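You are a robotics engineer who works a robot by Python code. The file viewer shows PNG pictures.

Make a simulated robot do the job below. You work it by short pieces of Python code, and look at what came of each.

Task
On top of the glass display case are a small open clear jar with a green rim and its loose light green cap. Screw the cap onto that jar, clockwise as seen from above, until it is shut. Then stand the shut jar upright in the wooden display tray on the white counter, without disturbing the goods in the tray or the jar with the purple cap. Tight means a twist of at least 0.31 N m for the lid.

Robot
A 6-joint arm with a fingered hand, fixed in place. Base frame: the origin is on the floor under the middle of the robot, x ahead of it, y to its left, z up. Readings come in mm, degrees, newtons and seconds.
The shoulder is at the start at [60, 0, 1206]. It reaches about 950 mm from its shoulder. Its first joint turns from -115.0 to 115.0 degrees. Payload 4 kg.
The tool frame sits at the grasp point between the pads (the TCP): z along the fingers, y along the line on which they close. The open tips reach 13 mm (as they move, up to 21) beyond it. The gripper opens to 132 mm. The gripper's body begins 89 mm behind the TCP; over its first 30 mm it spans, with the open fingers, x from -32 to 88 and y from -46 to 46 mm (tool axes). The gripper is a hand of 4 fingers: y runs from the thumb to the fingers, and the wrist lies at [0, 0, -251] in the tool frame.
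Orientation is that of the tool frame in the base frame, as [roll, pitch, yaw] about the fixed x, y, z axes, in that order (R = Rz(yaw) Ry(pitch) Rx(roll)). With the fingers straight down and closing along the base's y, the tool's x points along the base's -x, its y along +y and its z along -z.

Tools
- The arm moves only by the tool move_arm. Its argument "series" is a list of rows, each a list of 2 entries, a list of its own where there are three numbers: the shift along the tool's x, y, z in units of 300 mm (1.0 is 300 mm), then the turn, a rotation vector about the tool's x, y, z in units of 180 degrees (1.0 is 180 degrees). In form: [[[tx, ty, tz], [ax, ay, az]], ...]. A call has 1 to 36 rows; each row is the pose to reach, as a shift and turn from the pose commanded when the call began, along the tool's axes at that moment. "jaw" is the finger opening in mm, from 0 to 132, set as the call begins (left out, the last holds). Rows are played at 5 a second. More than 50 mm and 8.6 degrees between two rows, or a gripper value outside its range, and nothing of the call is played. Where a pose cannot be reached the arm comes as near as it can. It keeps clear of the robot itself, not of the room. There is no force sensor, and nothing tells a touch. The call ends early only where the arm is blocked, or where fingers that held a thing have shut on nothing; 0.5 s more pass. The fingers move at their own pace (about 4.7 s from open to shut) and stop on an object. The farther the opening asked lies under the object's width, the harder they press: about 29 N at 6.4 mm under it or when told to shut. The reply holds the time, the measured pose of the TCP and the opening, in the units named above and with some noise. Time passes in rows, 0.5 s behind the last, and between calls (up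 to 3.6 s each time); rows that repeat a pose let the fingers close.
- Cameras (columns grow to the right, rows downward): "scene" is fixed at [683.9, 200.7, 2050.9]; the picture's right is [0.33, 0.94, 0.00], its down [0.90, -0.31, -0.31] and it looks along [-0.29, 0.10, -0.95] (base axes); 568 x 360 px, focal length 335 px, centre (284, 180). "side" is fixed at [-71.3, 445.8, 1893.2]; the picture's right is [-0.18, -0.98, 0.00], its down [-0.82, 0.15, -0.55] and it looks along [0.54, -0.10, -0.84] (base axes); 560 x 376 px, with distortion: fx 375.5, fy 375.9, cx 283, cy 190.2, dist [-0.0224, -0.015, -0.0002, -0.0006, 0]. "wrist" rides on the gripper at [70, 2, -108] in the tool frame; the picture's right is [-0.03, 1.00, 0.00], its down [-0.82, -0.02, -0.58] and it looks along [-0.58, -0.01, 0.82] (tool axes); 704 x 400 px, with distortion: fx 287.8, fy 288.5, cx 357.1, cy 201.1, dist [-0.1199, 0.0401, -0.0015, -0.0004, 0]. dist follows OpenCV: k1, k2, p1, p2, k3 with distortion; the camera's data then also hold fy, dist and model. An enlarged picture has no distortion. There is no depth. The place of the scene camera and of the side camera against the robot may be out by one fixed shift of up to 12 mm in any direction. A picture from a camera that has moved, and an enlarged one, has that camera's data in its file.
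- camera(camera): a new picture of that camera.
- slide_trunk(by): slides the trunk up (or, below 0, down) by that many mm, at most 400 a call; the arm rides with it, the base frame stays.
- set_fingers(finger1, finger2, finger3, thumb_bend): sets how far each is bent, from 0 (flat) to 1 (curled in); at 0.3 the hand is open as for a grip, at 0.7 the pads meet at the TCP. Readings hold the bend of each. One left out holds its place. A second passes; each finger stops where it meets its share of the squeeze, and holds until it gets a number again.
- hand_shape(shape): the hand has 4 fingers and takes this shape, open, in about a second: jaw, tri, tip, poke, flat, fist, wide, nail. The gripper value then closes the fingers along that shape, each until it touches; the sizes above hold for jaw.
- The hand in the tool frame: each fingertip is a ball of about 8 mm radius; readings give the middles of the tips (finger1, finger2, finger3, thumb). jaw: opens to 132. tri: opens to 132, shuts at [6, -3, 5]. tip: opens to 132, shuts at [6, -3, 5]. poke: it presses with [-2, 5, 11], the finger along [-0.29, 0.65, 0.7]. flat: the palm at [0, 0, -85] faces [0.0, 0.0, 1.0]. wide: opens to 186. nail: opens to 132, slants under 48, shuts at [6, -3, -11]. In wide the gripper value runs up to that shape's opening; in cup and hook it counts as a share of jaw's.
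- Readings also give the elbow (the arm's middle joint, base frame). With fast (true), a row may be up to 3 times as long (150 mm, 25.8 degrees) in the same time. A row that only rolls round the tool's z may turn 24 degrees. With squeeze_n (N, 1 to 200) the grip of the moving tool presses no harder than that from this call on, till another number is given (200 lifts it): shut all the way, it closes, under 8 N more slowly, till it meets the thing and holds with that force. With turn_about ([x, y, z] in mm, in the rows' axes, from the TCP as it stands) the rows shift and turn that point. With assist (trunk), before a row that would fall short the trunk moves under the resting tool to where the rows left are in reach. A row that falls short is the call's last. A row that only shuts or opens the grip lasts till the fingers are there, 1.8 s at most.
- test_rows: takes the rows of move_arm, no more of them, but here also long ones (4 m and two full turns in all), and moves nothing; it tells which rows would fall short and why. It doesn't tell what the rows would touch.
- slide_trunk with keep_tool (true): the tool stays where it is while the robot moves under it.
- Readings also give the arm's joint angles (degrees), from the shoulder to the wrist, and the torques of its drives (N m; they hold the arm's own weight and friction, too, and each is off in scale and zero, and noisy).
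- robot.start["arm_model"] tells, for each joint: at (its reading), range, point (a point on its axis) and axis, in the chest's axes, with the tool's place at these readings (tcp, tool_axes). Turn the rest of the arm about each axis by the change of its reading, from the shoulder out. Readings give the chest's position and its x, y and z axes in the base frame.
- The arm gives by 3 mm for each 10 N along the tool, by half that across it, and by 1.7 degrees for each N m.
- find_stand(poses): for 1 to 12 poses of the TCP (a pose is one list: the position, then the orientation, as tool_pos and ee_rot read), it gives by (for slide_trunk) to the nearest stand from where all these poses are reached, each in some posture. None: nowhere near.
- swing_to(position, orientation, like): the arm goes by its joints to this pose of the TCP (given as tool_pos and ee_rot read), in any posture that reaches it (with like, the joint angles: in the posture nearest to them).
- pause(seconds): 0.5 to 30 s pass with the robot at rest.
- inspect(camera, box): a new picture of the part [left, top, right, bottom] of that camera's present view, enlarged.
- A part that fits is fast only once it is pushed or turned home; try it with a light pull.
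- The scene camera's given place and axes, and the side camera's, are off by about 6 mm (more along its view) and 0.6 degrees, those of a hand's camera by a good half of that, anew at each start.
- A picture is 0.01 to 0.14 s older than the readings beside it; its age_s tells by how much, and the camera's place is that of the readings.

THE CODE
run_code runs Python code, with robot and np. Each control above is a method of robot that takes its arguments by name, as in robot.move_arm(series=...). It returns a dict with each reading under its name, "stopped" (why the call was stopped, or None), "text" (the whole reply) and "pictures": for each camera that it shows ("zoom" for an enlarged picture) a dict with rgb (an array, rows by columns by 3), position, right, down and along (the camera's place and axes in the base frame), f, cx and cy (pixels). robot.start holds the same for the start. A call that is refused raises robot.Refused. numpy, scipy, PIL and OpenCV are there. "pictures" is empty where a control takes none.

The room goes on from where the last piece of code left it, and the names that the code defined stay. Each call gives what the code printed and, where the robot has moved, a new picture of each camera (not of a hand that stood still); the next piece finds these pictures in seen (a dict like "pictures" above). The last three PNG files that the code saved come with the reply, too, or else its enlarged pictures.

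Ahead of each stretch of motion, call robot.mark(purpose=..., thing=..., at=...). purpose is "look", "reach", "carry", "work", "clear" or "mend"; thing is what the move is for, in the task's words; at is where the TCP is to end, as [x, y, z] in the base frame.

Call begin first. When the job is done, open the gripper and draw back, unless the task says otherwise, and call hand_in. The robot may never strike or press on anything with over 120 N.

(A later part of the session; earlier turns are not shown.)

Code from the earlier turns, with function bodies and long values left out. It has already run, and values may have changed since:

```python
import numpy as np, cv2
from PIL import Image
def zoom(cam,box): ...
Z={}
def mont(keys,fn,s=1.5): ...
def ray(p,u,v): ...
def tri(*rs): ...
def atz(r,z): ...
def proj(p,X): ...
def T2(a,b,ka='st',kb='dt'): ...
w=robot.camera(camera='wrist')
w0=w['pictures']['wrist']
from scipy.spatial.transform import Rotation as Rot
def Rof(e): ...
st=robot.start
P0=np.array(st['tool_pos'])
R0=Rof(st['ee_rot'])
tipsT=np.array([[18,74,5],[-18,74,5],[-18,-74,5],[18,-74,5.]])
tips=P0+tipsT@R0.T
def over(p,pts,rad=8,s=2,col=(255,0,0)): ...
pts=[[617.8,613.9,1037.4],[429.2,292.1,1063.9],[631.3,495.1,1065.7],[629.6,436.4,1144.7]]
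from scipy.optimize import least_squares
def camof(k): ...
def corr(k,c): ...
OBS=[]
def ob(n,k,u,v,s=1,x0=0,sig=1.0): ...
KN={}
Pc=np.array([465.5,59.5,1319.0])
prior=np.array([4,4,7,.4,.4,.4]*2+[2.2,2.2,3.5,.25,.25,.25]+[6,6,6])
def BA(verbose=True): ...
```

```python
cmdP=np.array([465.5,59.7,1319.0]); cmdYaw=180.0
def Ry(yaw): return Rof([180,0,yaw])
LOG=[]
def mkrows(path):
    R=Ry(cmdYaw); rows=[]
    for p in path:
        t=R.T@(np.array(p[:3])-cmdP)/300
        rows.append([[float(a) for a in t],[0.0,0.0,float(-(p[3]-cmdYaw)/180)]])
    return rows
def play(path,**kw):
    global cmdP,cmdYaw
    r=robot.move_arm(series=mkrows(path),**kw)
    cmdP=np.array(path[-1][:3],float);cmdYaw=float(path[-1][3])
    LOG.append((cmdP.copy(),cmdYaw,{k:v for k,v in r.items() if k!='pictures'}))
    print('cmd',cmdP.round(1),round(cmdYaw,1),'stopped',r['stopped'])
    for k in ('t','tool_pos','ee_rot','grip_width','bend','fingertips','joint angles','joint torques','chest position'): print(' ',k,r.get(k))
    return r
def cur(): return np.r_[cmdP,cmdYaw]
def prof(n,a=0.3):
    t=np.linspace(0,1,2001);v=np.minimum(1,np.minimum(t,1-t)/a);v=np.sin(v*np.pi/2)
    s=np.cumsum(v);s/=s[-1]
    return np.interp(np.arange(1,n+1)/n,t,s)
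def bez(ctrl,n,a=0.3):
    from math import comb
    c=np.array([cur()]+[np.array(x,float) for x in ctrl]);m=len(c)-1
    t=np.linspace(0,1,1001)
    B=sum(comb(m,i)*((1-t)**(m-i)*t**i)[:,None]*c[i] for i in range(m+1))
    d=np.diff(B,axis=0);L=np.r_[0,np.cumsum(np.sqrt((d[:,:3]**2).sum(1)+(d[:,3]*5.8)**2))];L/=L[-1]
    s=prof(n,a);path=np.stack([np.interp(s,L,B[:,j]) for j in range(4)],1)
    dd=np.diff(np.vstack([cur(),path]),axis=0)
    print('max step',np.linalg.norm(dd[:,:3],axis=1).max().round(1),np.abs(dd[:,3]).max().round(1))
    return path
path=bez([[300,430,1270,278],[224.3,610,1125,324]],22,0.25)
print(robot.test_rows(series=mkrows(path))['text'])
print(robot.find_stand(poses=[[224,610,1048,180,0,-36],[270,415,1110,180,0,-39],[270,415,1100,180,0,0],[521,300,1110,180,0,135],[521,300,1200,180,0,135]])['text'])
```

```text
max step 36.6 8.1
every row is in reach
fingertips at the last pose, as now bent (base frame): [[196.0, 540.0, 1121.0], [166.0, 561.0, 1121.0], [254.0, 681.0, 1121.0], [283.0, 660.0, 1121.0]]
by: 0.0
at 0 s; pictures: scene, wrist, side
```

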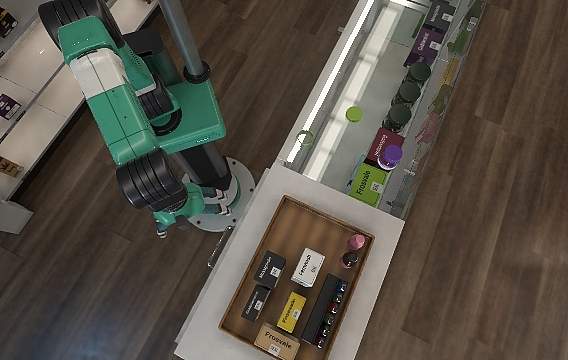

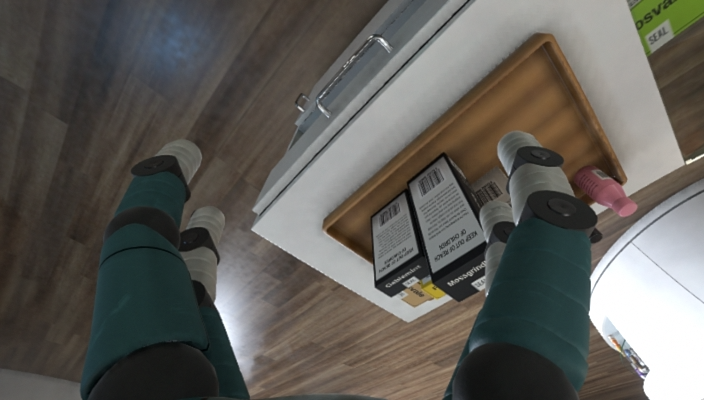

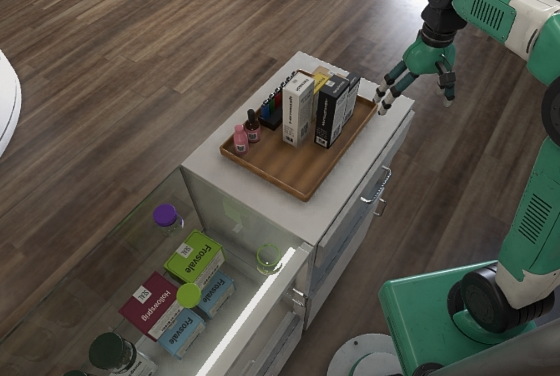

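```python
path=bez([[270,500,1280,296],[224.3,610,1105,324]],23,0.25)
robot.mark(purpose='reach',thing='light green cap',at=[224,610,1050])
r=play(path,jaw=76)
```

```text
max step 36.3 7.9
cmd [ 224.3  610.  1105. ] 324.0 stopped None
  t 5.2
  tool_pos [224.9, 611.9, 1105.3]
  ee_rot [180.0, 0.0, -36.1]
  grip_width 75.5
  bend [0.47, 0.47, 0.47, 0.47]
  fingertips [[18.8, 46.3, 5.1], [-18.0, 45.9, 5.6], [-18.0, -45.8, 5.1], [17.7, -46.3, 4.4]]
  joint angles [-75.0, 53.4, 0.0, 53.7, 0.0, 72.9, -158.9]
  joint torques [-0.38, -24.32, 0.06, -6.45, -0.15, -0.03, -0.04]
  chest position [0.2, 0.8, 1206.1]
at 5 s; pictures: scene, wrist, side
```

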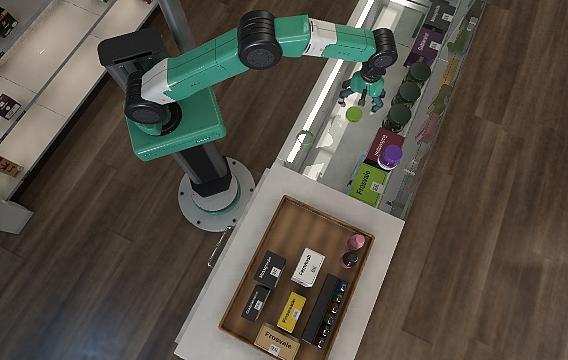

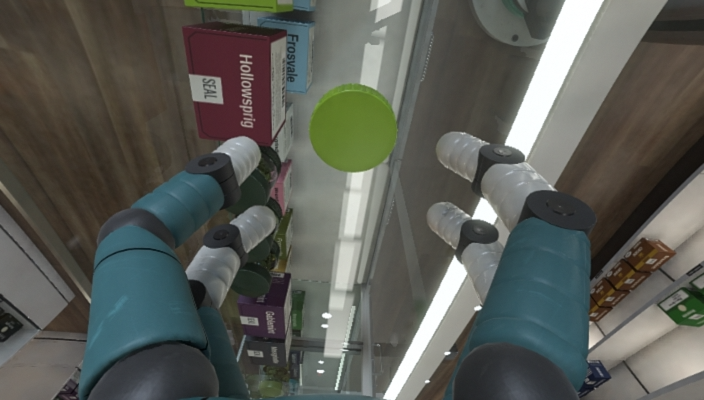

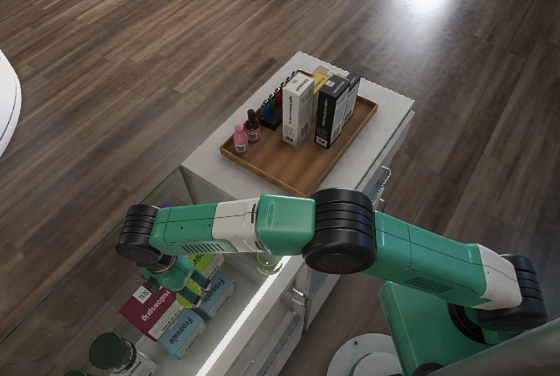

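```python
Z['w1c']=zoom('wrist',[280,70,430,185])
Z['w1t']=zoom('wrist',[195,100,515,270])
Z['s1']=zoom('scene',[326,72,400,128])
Z['d1']=zoom('side',[130,250,220,320])
print(Z['w1c']['position'],Z['w1t']['position'],seen['wrist']['position'])
mont(['w1c'],'a.png',2);mont(['w1t'],'b.png',2);mont(['s1','d1'],'c.png',1.6)
```

```text
[ 278.8  569.3 1212.8] [ 278.8  569.3 1212.8] [ 278.8  569.3 1212.8]
at 5 s; pictures: a.png, b.png, c.png
```

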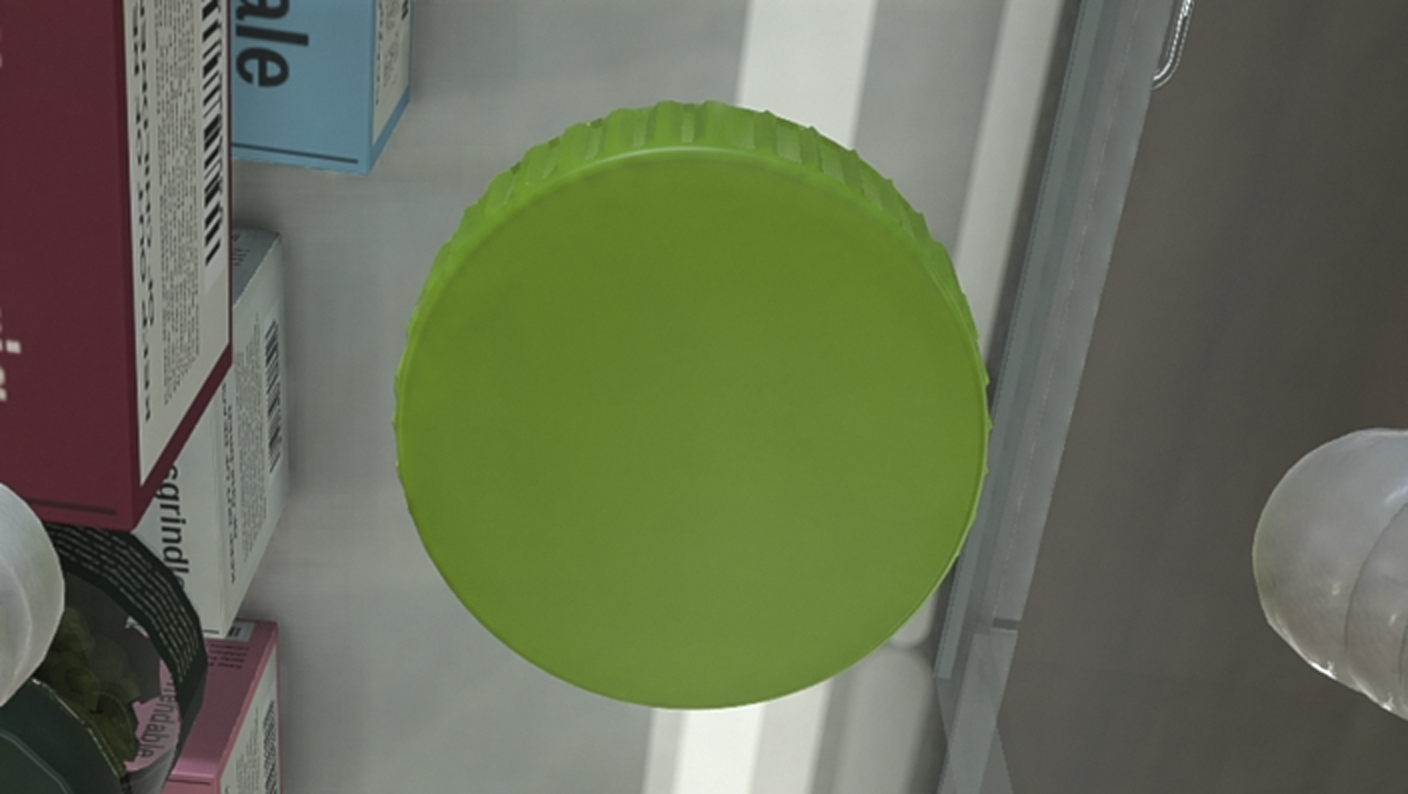

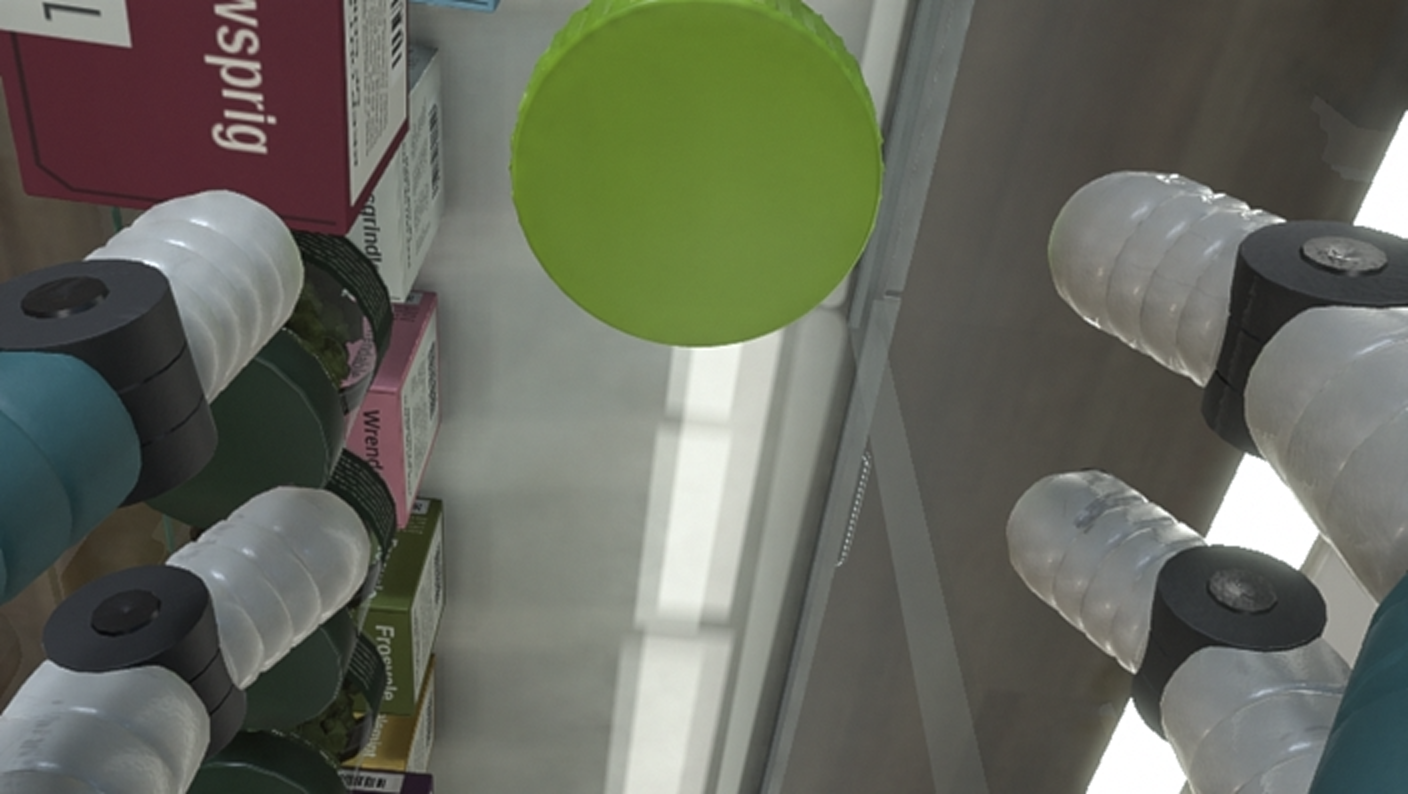

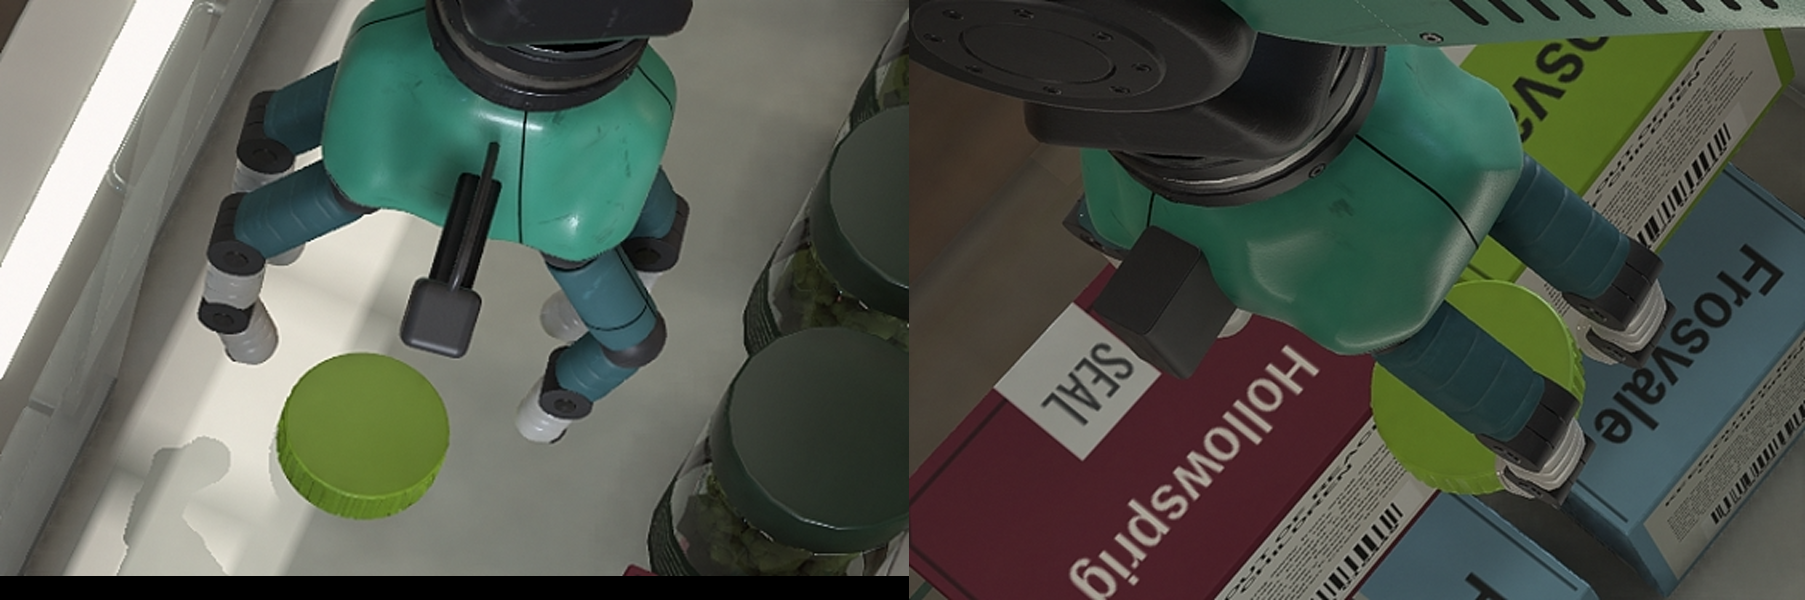

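```python
def greenpts(k,n=40,seed=None,smin=110):
    hsv=cv2.cvtColor(Z[k]['rgb'],cv2.COLOR_RGB2HSV)
    m=((hsv[...,0]>32)&(hsv[...,0]<52)&(hsv[...,1]>smin)&(hsv[...,2]>50)).astype(np.uint8)
    cs,_=cv2.findContours(m,cv2.RETR_EXTERNAL,cv2.CHAIN_APPROX_NONE)
    c=max(cs,key=cv2.contourArea)[:,0].astype(float)+0.5
    ctr=c.mean(0);c+=0.5*(c-ctr)/np.linalg.norm(c-ctr,axis=1)[:,None]
    return c[np.linspace(0,len(c)-1,n,endpoint=False).astype(int)]
def rays(p,uv):
    uv=np.asarray(uv,float)
    d=np.outer((uv[:,0]-p['cx'])/p['f'],p['right'])+np.outer((uv[:,1]-p['cy'])/p['f'],p['down'])+p['along']
    return p['position'],d
def cylres(p,uv,q):
    o,d=rays(p,uv);cx,cy,zt,r,h=q
    a=o[:2]+d[:,:2]*((zt-o[2])/d[:,2])[:,None]-[cx,cy]; g=d[:,:2]/(-d[:,2:3])
    t=np.clip(-(a*g).sum(1)/(g*g).sum(1),0,abs(h))
    return np.linalg.norm(a+g*t[:,None],axis=1)-r
pdc=np.array([(1087,295),(1100,230),(1140,165),(1200,120),(1290,100),(1360,117),(1420,175),(1457,280),(1440,350),(1380,425),(1260,473),(1170,450),(1110,385)],float);pdc[:,0]-=852;pdc/=1.5
CY={'capc':[('sc',greenpts('sc')),('dc',pdc),('w1c',greenpts('w1c'))],'ringc':[('sj',greenpts('sj')),('dj',greenpts('dj'))]}
CY['ringc'][0]=('sj',np.array([(297,258),(310,306),(350,349),(412,367),(470,353),(515,312),(529,262),(515,210),(472,169),(415,155),(355,169),(312,210)])/1.5)
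Q0={'capc':[224,610,1043,28,15],'ringc':[270,415,1082,27,2]}
P1=np.array([224.7,611.4,1105.2]);R1=Ry(323.95)
for i,t in enumerate([[18,46,5],[-18,46,5],[-18,-46,5],[18,-46,5]]): KN['u%d'%i]=P1+R1@t
ob('u0','w1t',1126,248,2,sig=2);ob('u1','w1t',1070,536,2,sig=2);ob('u2','w1t',304,550,2,sig=2);ob('u3','w1t',225,267,2,sig=2)
ob('u0','s1',253,341,1.6,sig=1.5);ob('u3','s1',540,420,1.6,sig=1.5);ob('u2','s1',564,316,1.6,sig=1.5);ob('u1','s1',283,243,1.6,sig=2)
def BA(verbose=True):
    names=sorted({o[0] for o in OBS if o[0] not in KN})
    X0=[tri(*[ray(Z[o[1]],o[2],o[3]) for o in OBS if o[0]==n])[0] for n in names]
    cn=list(CY);n3=21+3*len(names)
    keys={o[1] for o in OBS}|{k for n in cn for k,_ in CY[n]}
    def res(x):
        c=x[:21];X=dict(zip(names,x[21:n3].reshape(-1,3)));X.update(KN);Q=dict(zip(cn,x[n3:].reshape(-1,5)))
        cams={k:corr(k,c) for k in keys}
        return np.concatenate([(proj(cams[k],X[n])[0]-[u,v])/sg for n,k,u,v,sg in OBS]+[c/prior]+[cylres(cams[k],uv,Q[n])/0.5 for n in cn for k,uv in CY[n]]+[[(X[a][2]-X['cFar'][2])/0.7 for a in ('cNear','cR','cRF')]])
    s=least_squares(res,np.r_[np.zeros(21),np.ravel(X0),np.ravel([Q0[n] for n in cn])],loss='soft_l1',f_scale=1.5)
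    sd=np.sqrt(np.diag(np.linalg.pinv(s.jac.T@s.jac)))
    X=dict(zip(names,s.x[21:n3].reshape(-1,3)));Q=dict(zip(cn,s.x[n3:].reshape(-1,5)))
    print(s.x[:21].round(2))
    if verbose:
        for i,n in enumerate(names): print(n,X[n].round(1),sd[21+3*i:24+3*i].round(1))
    for i,n in enumerate(cn): print(n,Q[n].round(1),sd[n3+5*i:n3+5*i+5].round(1),[ (k,cylres(corr(k,s.x[:21]),uv,Q[n]).std().round(2),cylres(corr(k,s.x[:21]),uv,Q[n]).mean().round(2)) for k,uv in CY[n]])
    r=s.fun[:2*len(OBS)].reshape(-1,2)
    print([(o[0],o[1],rr.round(1).tolist()) for o,rr in zip(OBS,r) if np.abs(rr).max()>1.2])
    return s.x[:21],X,Q
C,X,Q=BA()
```

```text
[-2.55  1.1   0.44  0.13  0.15  0.29 -1.19  2.    0.21 -0.1  -0.02  0.12  3.67 -2.92 -1.39 -0.14 -0.09 -0.02 -2.7  -2.59 -3.83]
cFar [ 615.   613.3 1028.6] [1.1 1.3 1.8]
cNear [ 297.7  295.2 1028.7] [1.9 1.9 1.9]
cR [ 736.6 -141.9 1028.6] [1.7 1.4 1.8]
cRF [1052.7  175.1 1028.8] [3.2 1.5 1.9]
cap [ 226.   608.6 1044.2] [0.7 0.8 1.7]
ferB [ 606.3  277.2 1039.3] [1.4 0.9 2. ]
ferT1 [ 607.7  277.5 1237.5] [1.  0.8 1.4]
ferT2 [ 640.3  312.5 1238.8] [1.  0.8 1.5]
gab [ 702.3   79.8 1186.2] [1.2 0.7 1.4]
mosB [ 580.9  188.4 1041. ] [1.4 0.8 2. ]
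mosT1 [ 634.3  136.7 1235.7] [1.  0.6 1.2]
mosT2 [ 582.9  189.7 1237.2] [0.9 0.9 1.4]
mosT3 [ 615.6  224.  1237.6] [1.  0.8 1.4]
mosT4 [ 669.4  171.5 1236.3] [1.1 0.7 1.2]
pink [ 626.3  435.  1135.5] [1.  1.  1.7]
purple [ 416.1  645.4 1100.3] [0.9 1.  1.8]
ring [ 271.1  414.8 1082.6] [0.8 0.7 1.8]
trF [ 628.4  493.9 1056.9] [1.7 2.  3.1]
trN [ 425.   290.9 1056.7] [1.3 1.5 3. ]
capc [ 226.3  608.6 1043.9   27.3   12.4] [0.4 0.4 1.  0.1 0.6] [('sc', np.float64(0.12), np.float64(-0.02)), ('dc', np.float64(0.19), np.float64(0.04)), ('w1c', np.float64(0.15), np.float64(0.01))]
ringc [ 271.1  414.9 1083.    27.1    0.6] [0.3 0.3 1.  0.2 1. ] [('sj', np.float64(0.19), np.float64(-0.0)), ('dj', np.float64(0.09), np.float64(0.0))]
[('u1', 'w1t', [1.3, -2.1]), ('u2', 'w1t', [-0.8, -1.5]), ('u3', 's1', [0.6, -1.8]), ('u1', 's1', [-1.3, 0.5])]
at 5 s; pictures: none, as the robot has not moved
```

```python
robot.mark(purpose='reach',thing='light green cap',at=[226,609,1044])
r=play(bez([[225.9,607.2,1075,324.1],[225.9,607.2,1044.2,324.1]],6,0.4),jaw=64)
Z['w2']=zoom('wrist',[220,110,490,275])
Z['s2']=zoom('scene',[324,88,388,136])
mont(['w2'],'a.png',2);mont(['s2'],'b.png',2)
```

```text
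max step 14.2 0.0
cmd [ 225.9  607.2 1044.2] 324.1 stopped None
  t 6.7
  tool_pos [225.9, 607.5, 1044.9]
  ee_rot [180.0, 0.0, -36.2]
  grip_width 63.8
  bend [0.51, 0.51, 0.51, 0.5]
  fingertips [[18.3, 39.0, 5.3], [-18.6, 38.9, 4.7], [-18.4, -38.8, 5.5], [18.0, -40.3, 4.3]]
  joint angles [-74.7, 55.9, 0.0, 60.0, 0.0, 64.1, -159.2]
  joint torques [-0.2, -24.41, 0.0, -5.66, -0.12, -0.16, -0.08]
  chest position [0.3, 0.8, 1206.1]
at 7 s; pictures: scene, wrist, side, a.png, b.png
```

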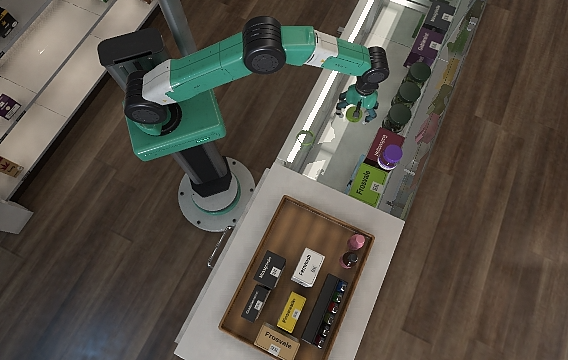

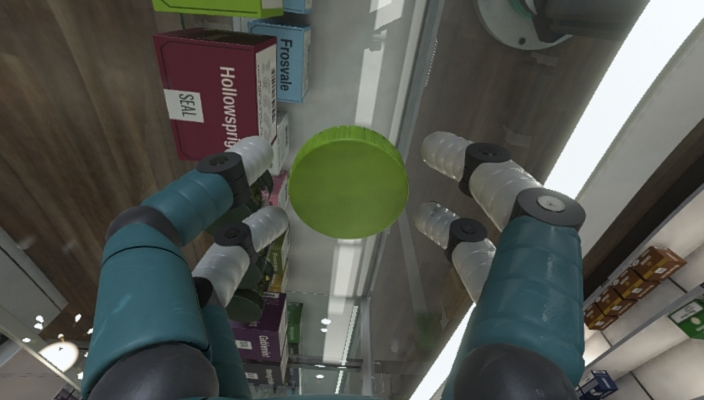

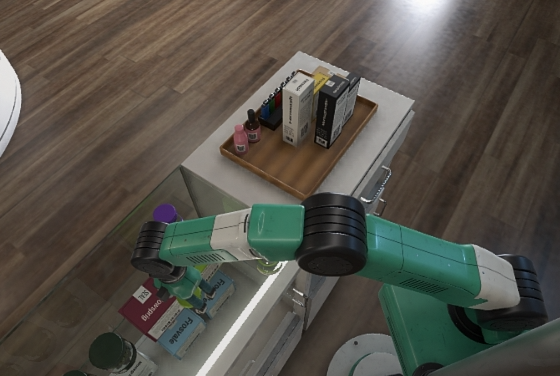

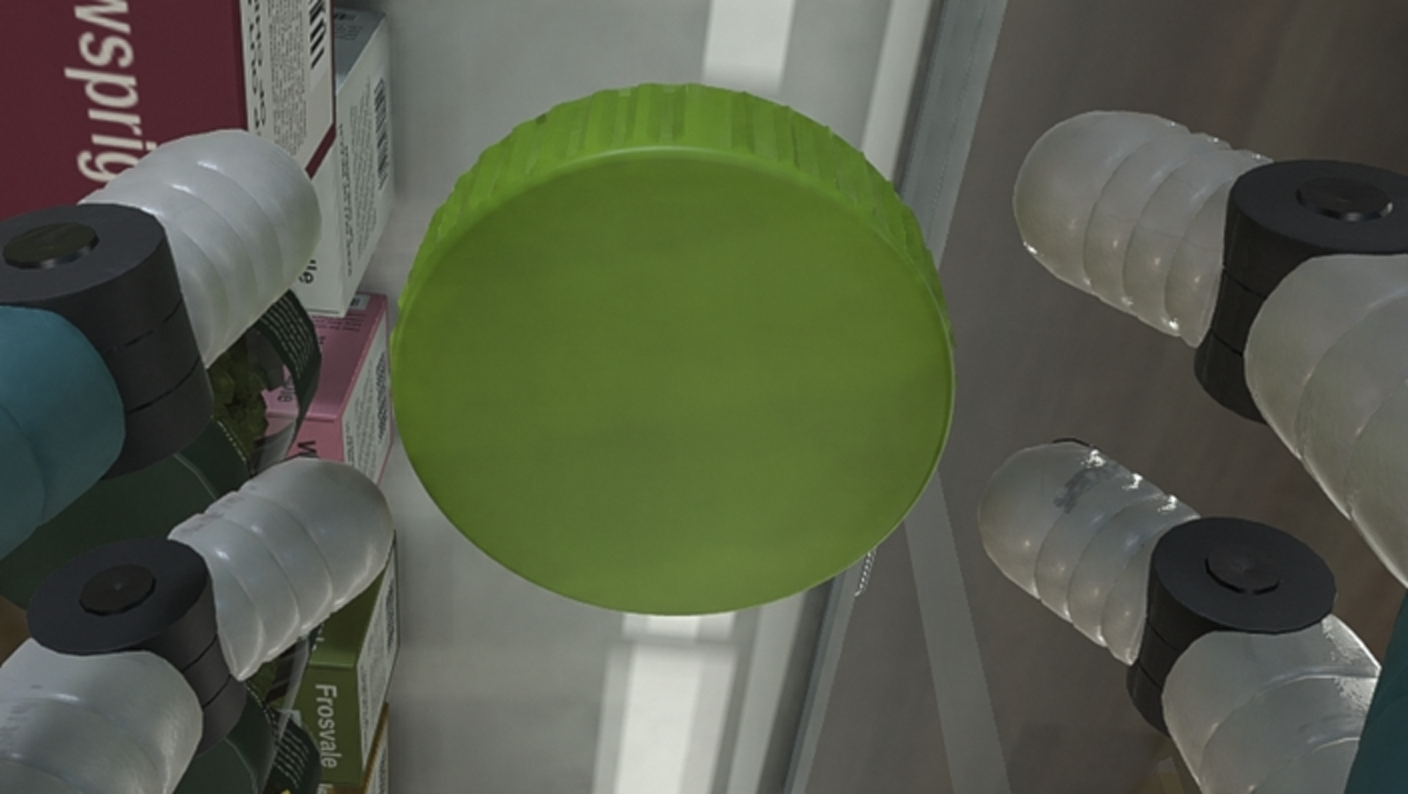

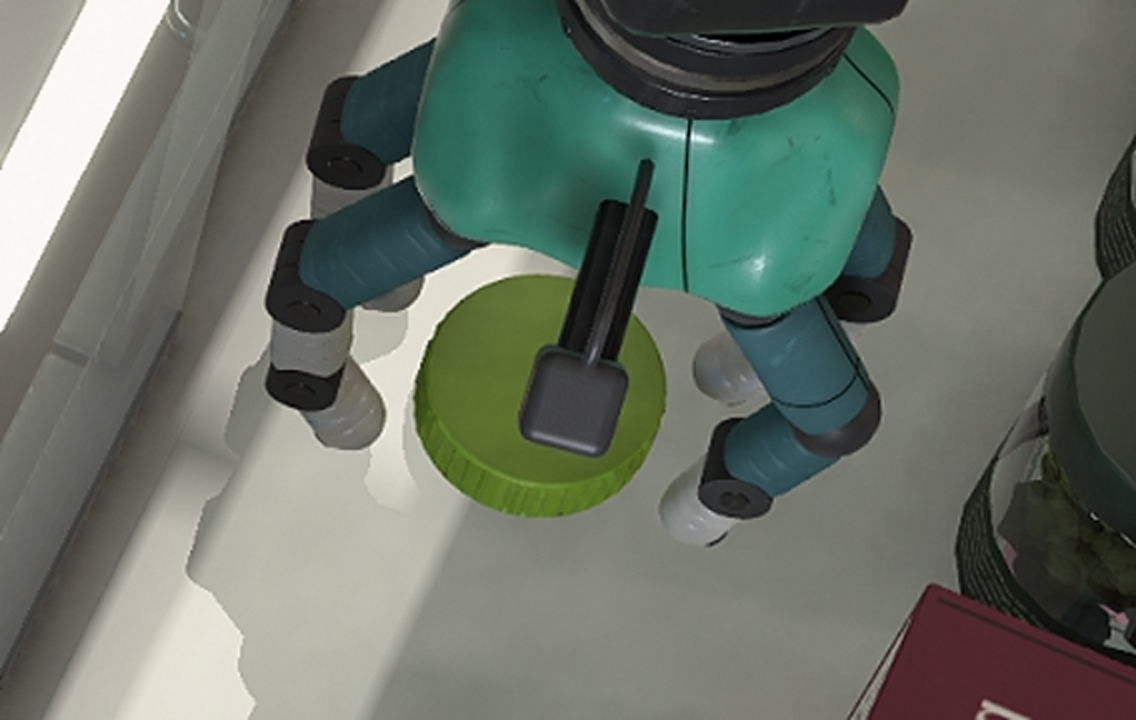

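```python
CY['capc'].append(('w2',greenpts('w2')))
P2=np.array([226.0,607.7,1044.7]);R2=Ry(323.9)
for i,t in enumerate([[18,39.5,5],[-18,39.5,5],[-18,-39.5,5],[18,-40,5]]): KN['v%d'%i]=P2+R2@t
ob('v0','w2',1100,198,2,sig=2);ob('v1','w2',1050,515,2,sig=2);ob('v2','w2',322,530,2,sig=2);ob('v3','w2',236,214,2,sig=2)
ob('v0','s2',350,414,2,sig=1.5);ob('v3','s2',696,511,2,sig=1.5);ob('v2','s2',728,370,2,sig=1.5);ob('v1','s2',388,278,2,sig=2)
print(Z['w2']['position'])
C,X,Q=BA(False); print(X['cFar'])
```

```text
[ 281.4  564.7 1152.8]
[-3.04  0.79  2.38  0.18  0.18  0.28 -1.3   0.69  0.36 -0.27 -0.03  0.11  3.27 -1.64 -1.02  0.22  0.02  0.13 -1.53 -3.33 -3.47]
capc [ 226.2  608.3 1044.1   27.3   12.6] [0.3 0.3 0.6 0.1 0.5] [('sc', np.float64(0.13), np.float64(-0.08)), ('dc', np.float64(0.19), np.float64(0.0)), ('w1c', np.float64(0.25), np.float64(-0.06)), ('w2', np.float64(0.27), np.float64(0.15))]
ringc [ 271.1  414.6 1083.    27.1    0.5] [0.3 0.3 0.8 0.2 1. ] [('sj', np.float64(0.2), np.float64(-0.0)), ('dj', np.float64(0.09), np.float64(0.0))]
[('cFar', 'w0', [-1.3, -0.1]), ('cR', 'w0a', [-0.3, 2.3]), ('u0', 'w1t', [0.6, -1.9]), ('u1', 'w1t', [1.8, -3.1]), ('u2', 'w1t', [-0.8, -1.9]), ('u3', 's1', [1.1, -1.8]), ('v0', 'w2', [-0.5, 1.5]), ('v3', 'w2', [0.3, 3.1]), ('v3', 's2', [-0.3, -1.7])]
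[ 614.40475799  613.50901005 1028.03725841]
at 7 s; pictures: none, as the robot has not moved
```

```python
robot.mark(purpose='reach',thing='light green cap',at=[226,608,1044])
r=play([[226.1,607.7,1043.6,324.1]],jaw=0)
Z['w3']=zoom('wrist',[220,110,490,275])
Z['s3']=zoom('scene',[324,88,388,136])
mont(['w3'],'a.png',2);mont(['s3'],'b.png',2)
```

```text
cmd [ 226.1  607.7 1043.6] 324.1 stopped None
  t 8.3
  tool_pos [226.0, 607.5, 1044.8]
  ee_rot [180.0, 0.0, -36.2]
  grip_width 37.2
  bend [0.6, 0.59, 0.6, 0.59]
  fingertips [[17.7, 25.9, 4.2], [-18.0, 26.0, 4.7], [-17.9, -26.0, 4.2], [20.1, -23.7, 3.1]]
  joint angles [-74.7, 55.9, 0.0, 60.0, 0.0, 64.0, -159.2]
  joint torques [-0.5, -24.52, 0.21, -6.06, -0.1, -0.04, -0.05]
  chest position [0.3, 0.8, 1206.1]
at 8 s; pictures: scene, wrist, side, a.png, b.png
```

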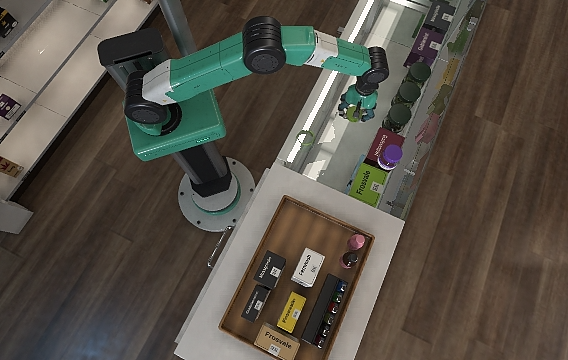

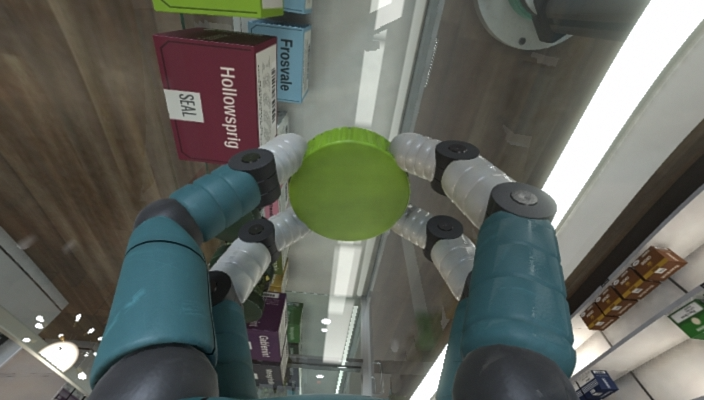

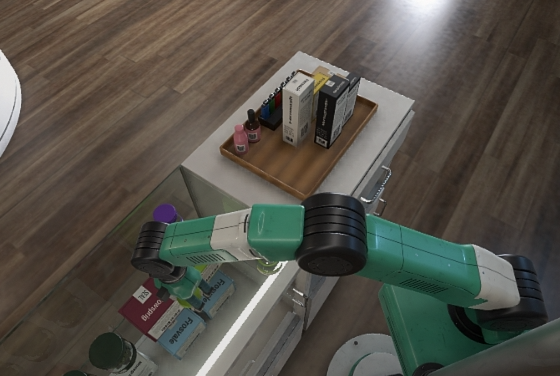

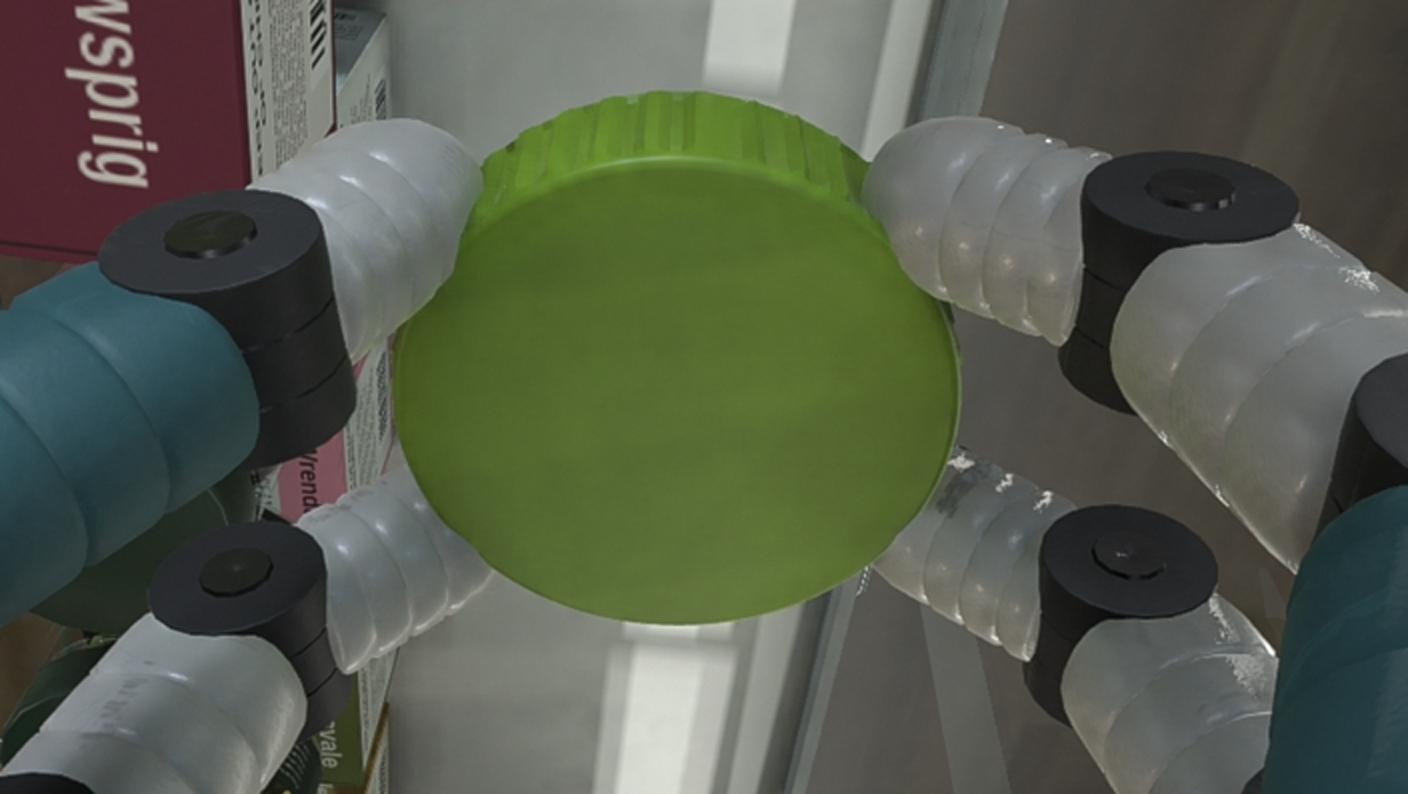

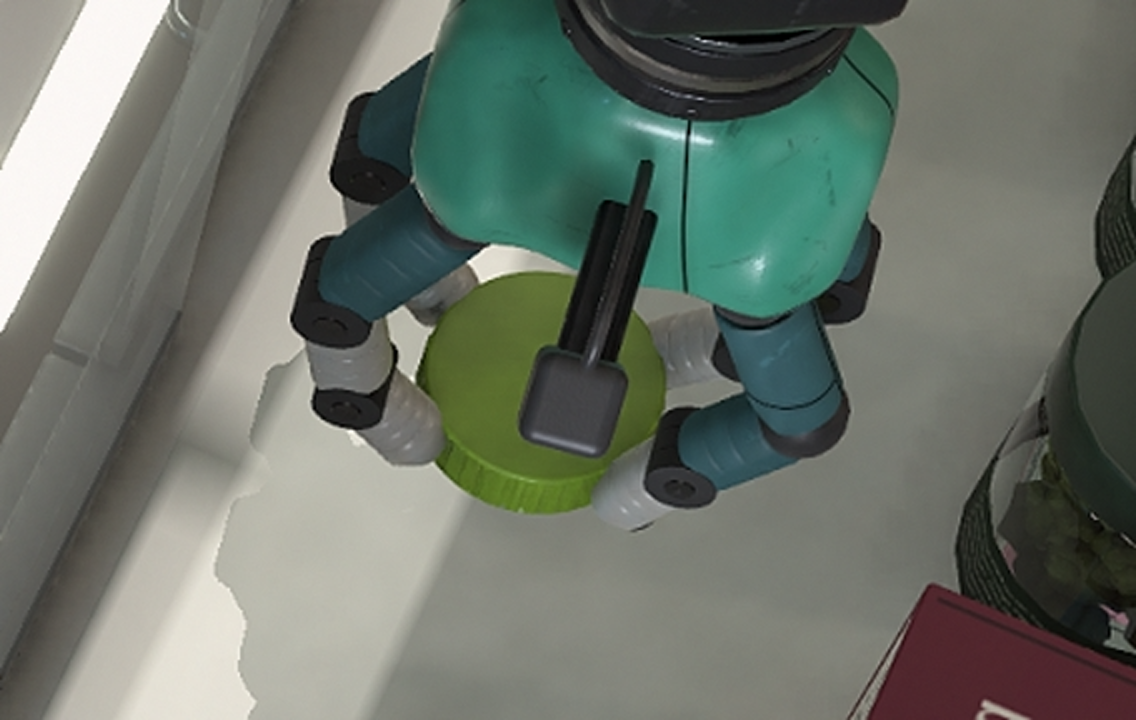

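```python
robot.mark(purpose='carry',thing='light green cap',at=[271,415,1105])
r=play(bez([[226,607,1150,324],[245,520,1165,323],[271.0,414.6,1145,322]],11,0.35))
Z['w4']=zoom('wrist',[220,70,490,260])
Z['s4']=zoom('scene',[272,98,344,160])
Z['d4']=zoom('side',[228,215,308,285])
mont(['w4'],'a.png',2);mont(['s4'],'b.png',2);mont(['d4'],'c.png',2)
```

```text
max step 32.1 0.3
cmd [ 271.   414.6 1145. ] 322.0 stopped None
  t 11.0
  tool_pos [272.1, 415.0, 1145.7]
  ee_rot [179.7, 0.1, -37.9]
  grip_width 37.1
  bend [0.6, 0.59, 0.6, 0.59]
  fingertips [[17.7, 25.9, 4.2], [-18.1, 26.0, 3.4], [-17.9, -26.0, 4.2], [18.8, -23.7, 3.1]]
  joint angles [-62.9, 25.5, 0.0, 100.4, 0.2, 54.4, -169.3]
  joint torques [-1.15, -16.04, 0.35, -5.76, -0.17, 0.05, 0.0]
  chest position [0.3, 0.8, 1206.1]
at 11 s; pictures: scene, wrist, side, a.png, b.png, c.png
```

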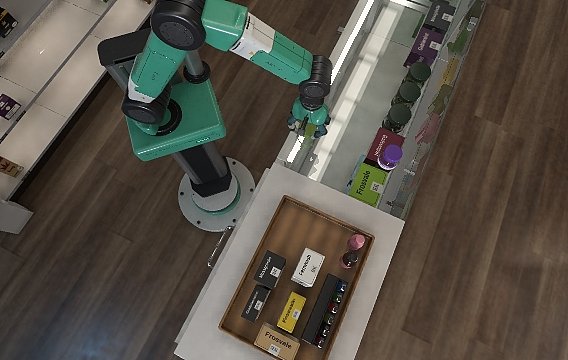

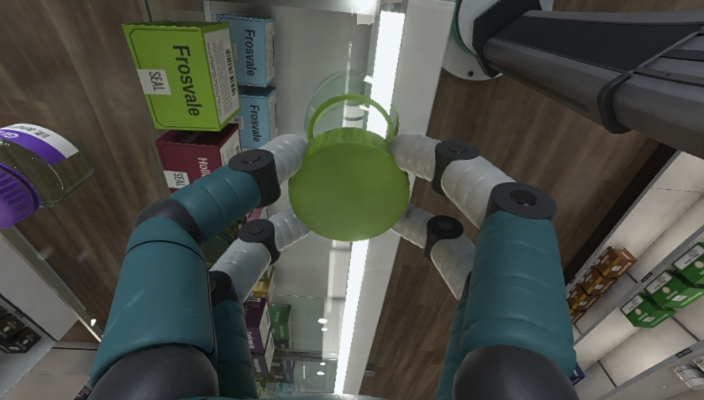

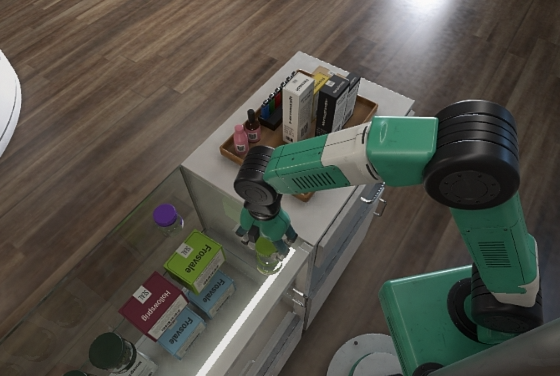

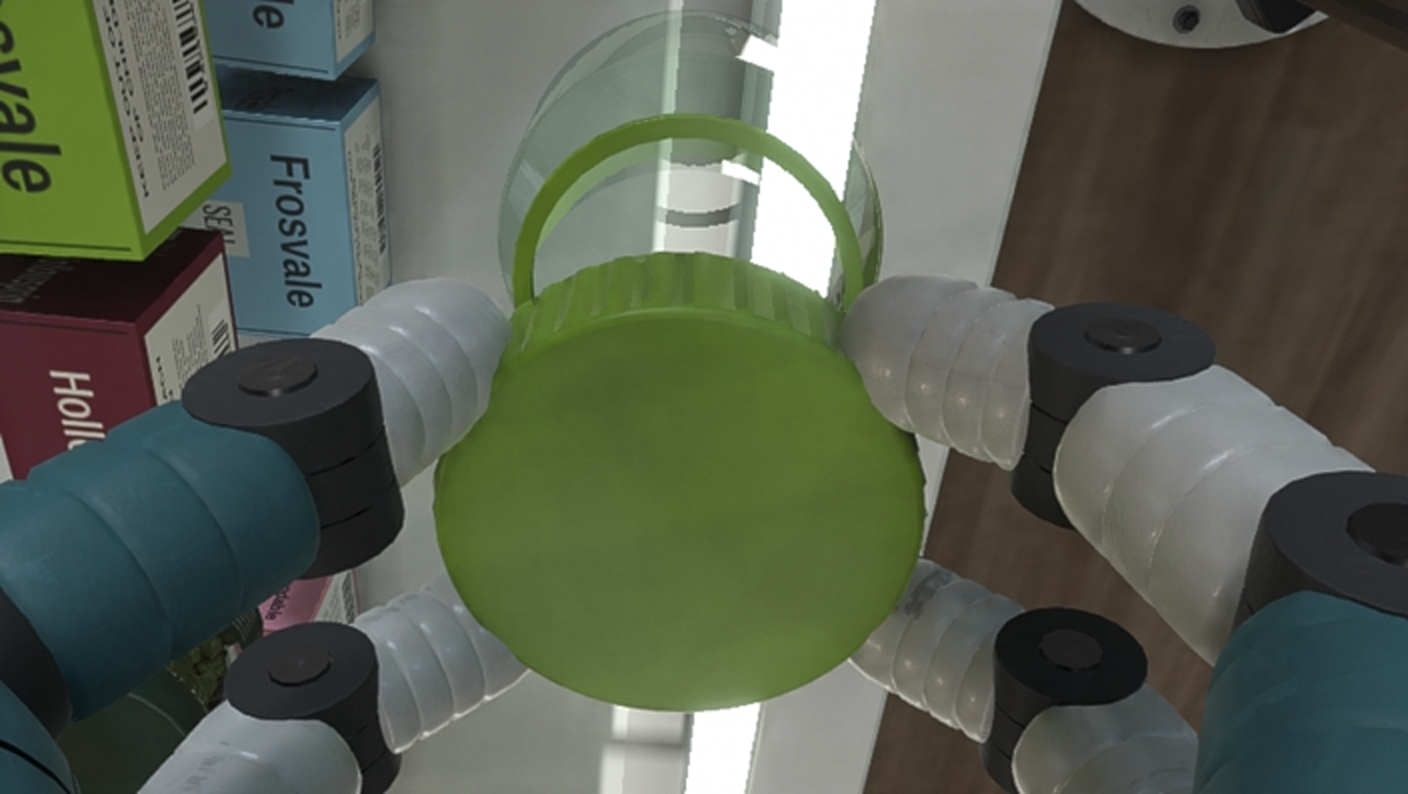

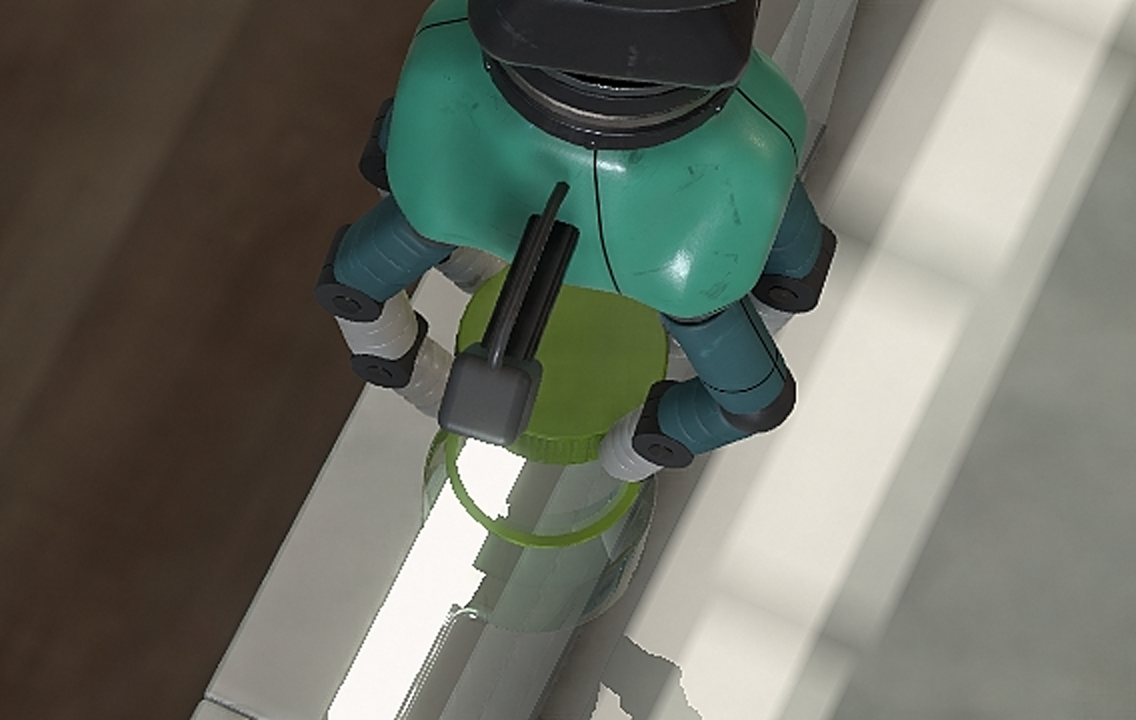

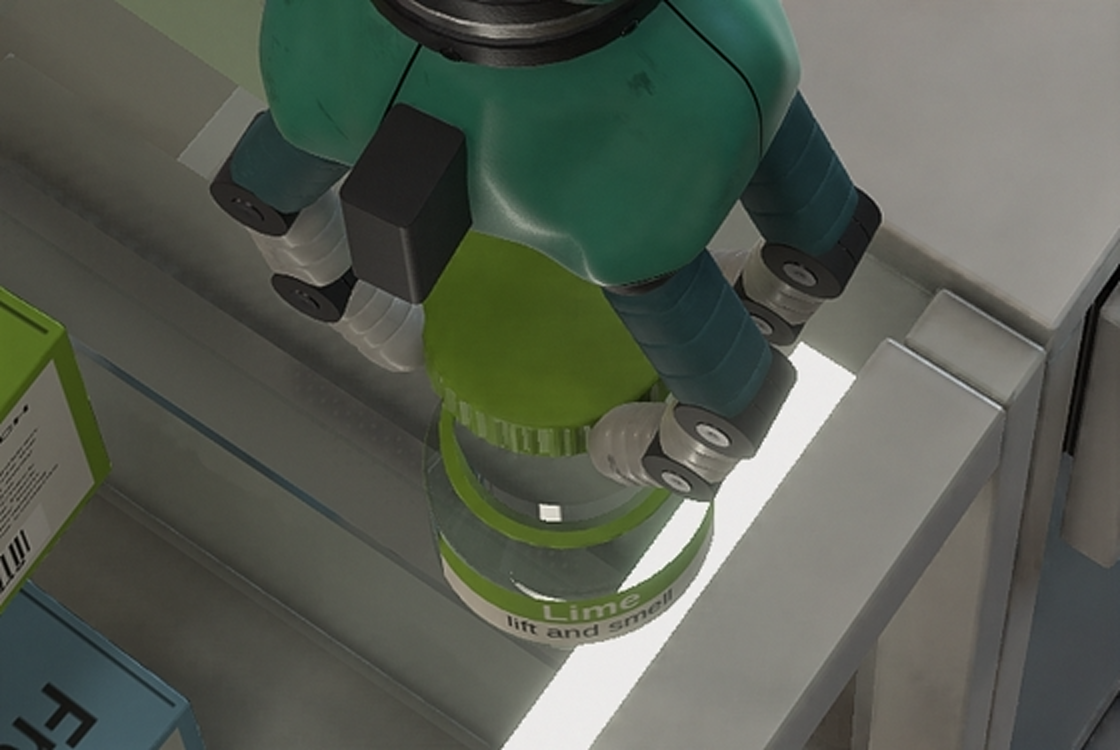

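```python
rw=np.array([(514,300),(517,250),(535,203),(570,160),(620,127),(685,114),(750,124),(800,152),(838,195),(859,245),(864,280)])/2
CY['ringc'].append(('w4',rw))
cw=np.array([(434,500),(440,550),(470,612),(540,673),(610,702),(685,711),(760,702),(830,670),(885,622),(916,560),(925,505),(600,263),(680,251),(760,262),(810,284),(555,283)])/2
cs_=np.array([(457,335),(470,300),(492,277),(665,335),(667,365),(560,464),(530,460),(590,461)])/2
cd=np.array([(424,325),(432,290),(455,255),(427,365),(445,408),(490,445),(545,457),(580,453)])/2
CY['held']=[('w4',cw),('s4',cs_),('d4',cd)];Q0['held']=[271,415,1145,27.3,12.6]
C,X,Q=BA(False)
print(Z['w4']['position'])
def circ(c,r,z,n=90):
    a=np.linspace(0,2*np.pi,n);return np.stack([c[0]+r*np.cos(a),c[1]+r*np.sin(a),np.full(n,z)],1)
def drawc(k,cl,s=2,gain=None):
    p=corr(k,C);im=cv2.resize(p['rgb'],None,fx=s,fy=s,interpolation=cv2.INTER_CUBIC)
    if gain: im=np.clip((im.astype(float)-gain[0])*gain[1],0,255).astype(np.uint8)
    for c,r,z,col in cl:
        for u in proj(p,circ(c,r,z))*s: cv2.circle(im,(int(u[0]),int(u[1])),1,col,-1)
    return im
J=Q['ringc'][:2]
Image.fromarray(drawc('dj',[(J,24,1097,(255,0,0)),(J,32,1031,(0,0,255))],2,(40,3.5))).save('a.png')
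Pp=X['purple'];print(Pp)
Image.fromarray(drawc('dp',[(Pp,27.2,Pp[2],(255,0,0)),(Pp,27.2,Pp[2]-13,(255,255,0)),(Pp,27.1,1083,(0,255,0)),(Pp,32,1031,(0,0,255))],2,(10,2))).save('b.png')
Z['w4p']=zoom('wrist',[0,110,130,240]);mont(['w4p'],'c.png',2)
```

```text
[-4.91  0.5   3.85  0.16  0.42  0.14 -1.48 -0.5  -0.51 -0.43 -0.17  0.1   3.22 -1.57 -0.26  0.22 -0.02  0.11 -1.27 -6.21 -1.99]
capc [ 225.8  608.7 1043.4   27.3   12.9] [0.3 0.3 0.6 0.1 0.5] [('sc', np.float64(0.15), np.float64(-0.09)), ('dc', np.float64(0.19), np.float64(0.07)), ('w1c', np.float64(0.3), np.float64(-0.08)), ('w2', np.float64(0.23), np.float64(0.13))]
ringc [ 271.2  414.  1081.9   27.3    0.1] [0.3 0.3 0.8 0.1 1. ] [('sj', np.float64(0.34), np.float64(-0.08)), ('dj', np.float64(0.1), np.float64(-0.03)), ('w4', np.float64(0.53), np.float64(0.29))]
held [ 270.7  414.1 1145.4   26.9   13.7] [0.3 0.3 0.6 0.2 1.1] [('w4', np.float64(0.13), np.float64(0.13)), ('s4', np.float64(0.35), np.float64(-0.09)), ('d4', np.float64(1.29), np.float64(-0.65))]
[('cR', 'w0a', [0.2, 1.8]), ('mosT2', 'sb', [1.3, 0.0]), ('t0', 'dh', [-1.3, 0.6]), ('u0', 'w1t', [1.7, -2.4]), ('u1', 'w1t', [2.6, -3.2]), ('u2', 'w1t', [-1.1, -2.1]), ('u3', 'w1t', [-1.4, -0.9]), ('u3', 's1', [1.3, -1.6]), ('u2', 's1', [1.2, 1.1]), ('v1', 'w2', [1.3, -0.8]), ('v3', 'w2', [0.0, 2.5]), ('v3', 's2', [-0.5, -1.6])]
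[ 325.3  369.3 1252. ]
[ 415.81983187  645.22573516 1100.41592931]
at 11 s; pictures: a.png, b.png, c.png
```

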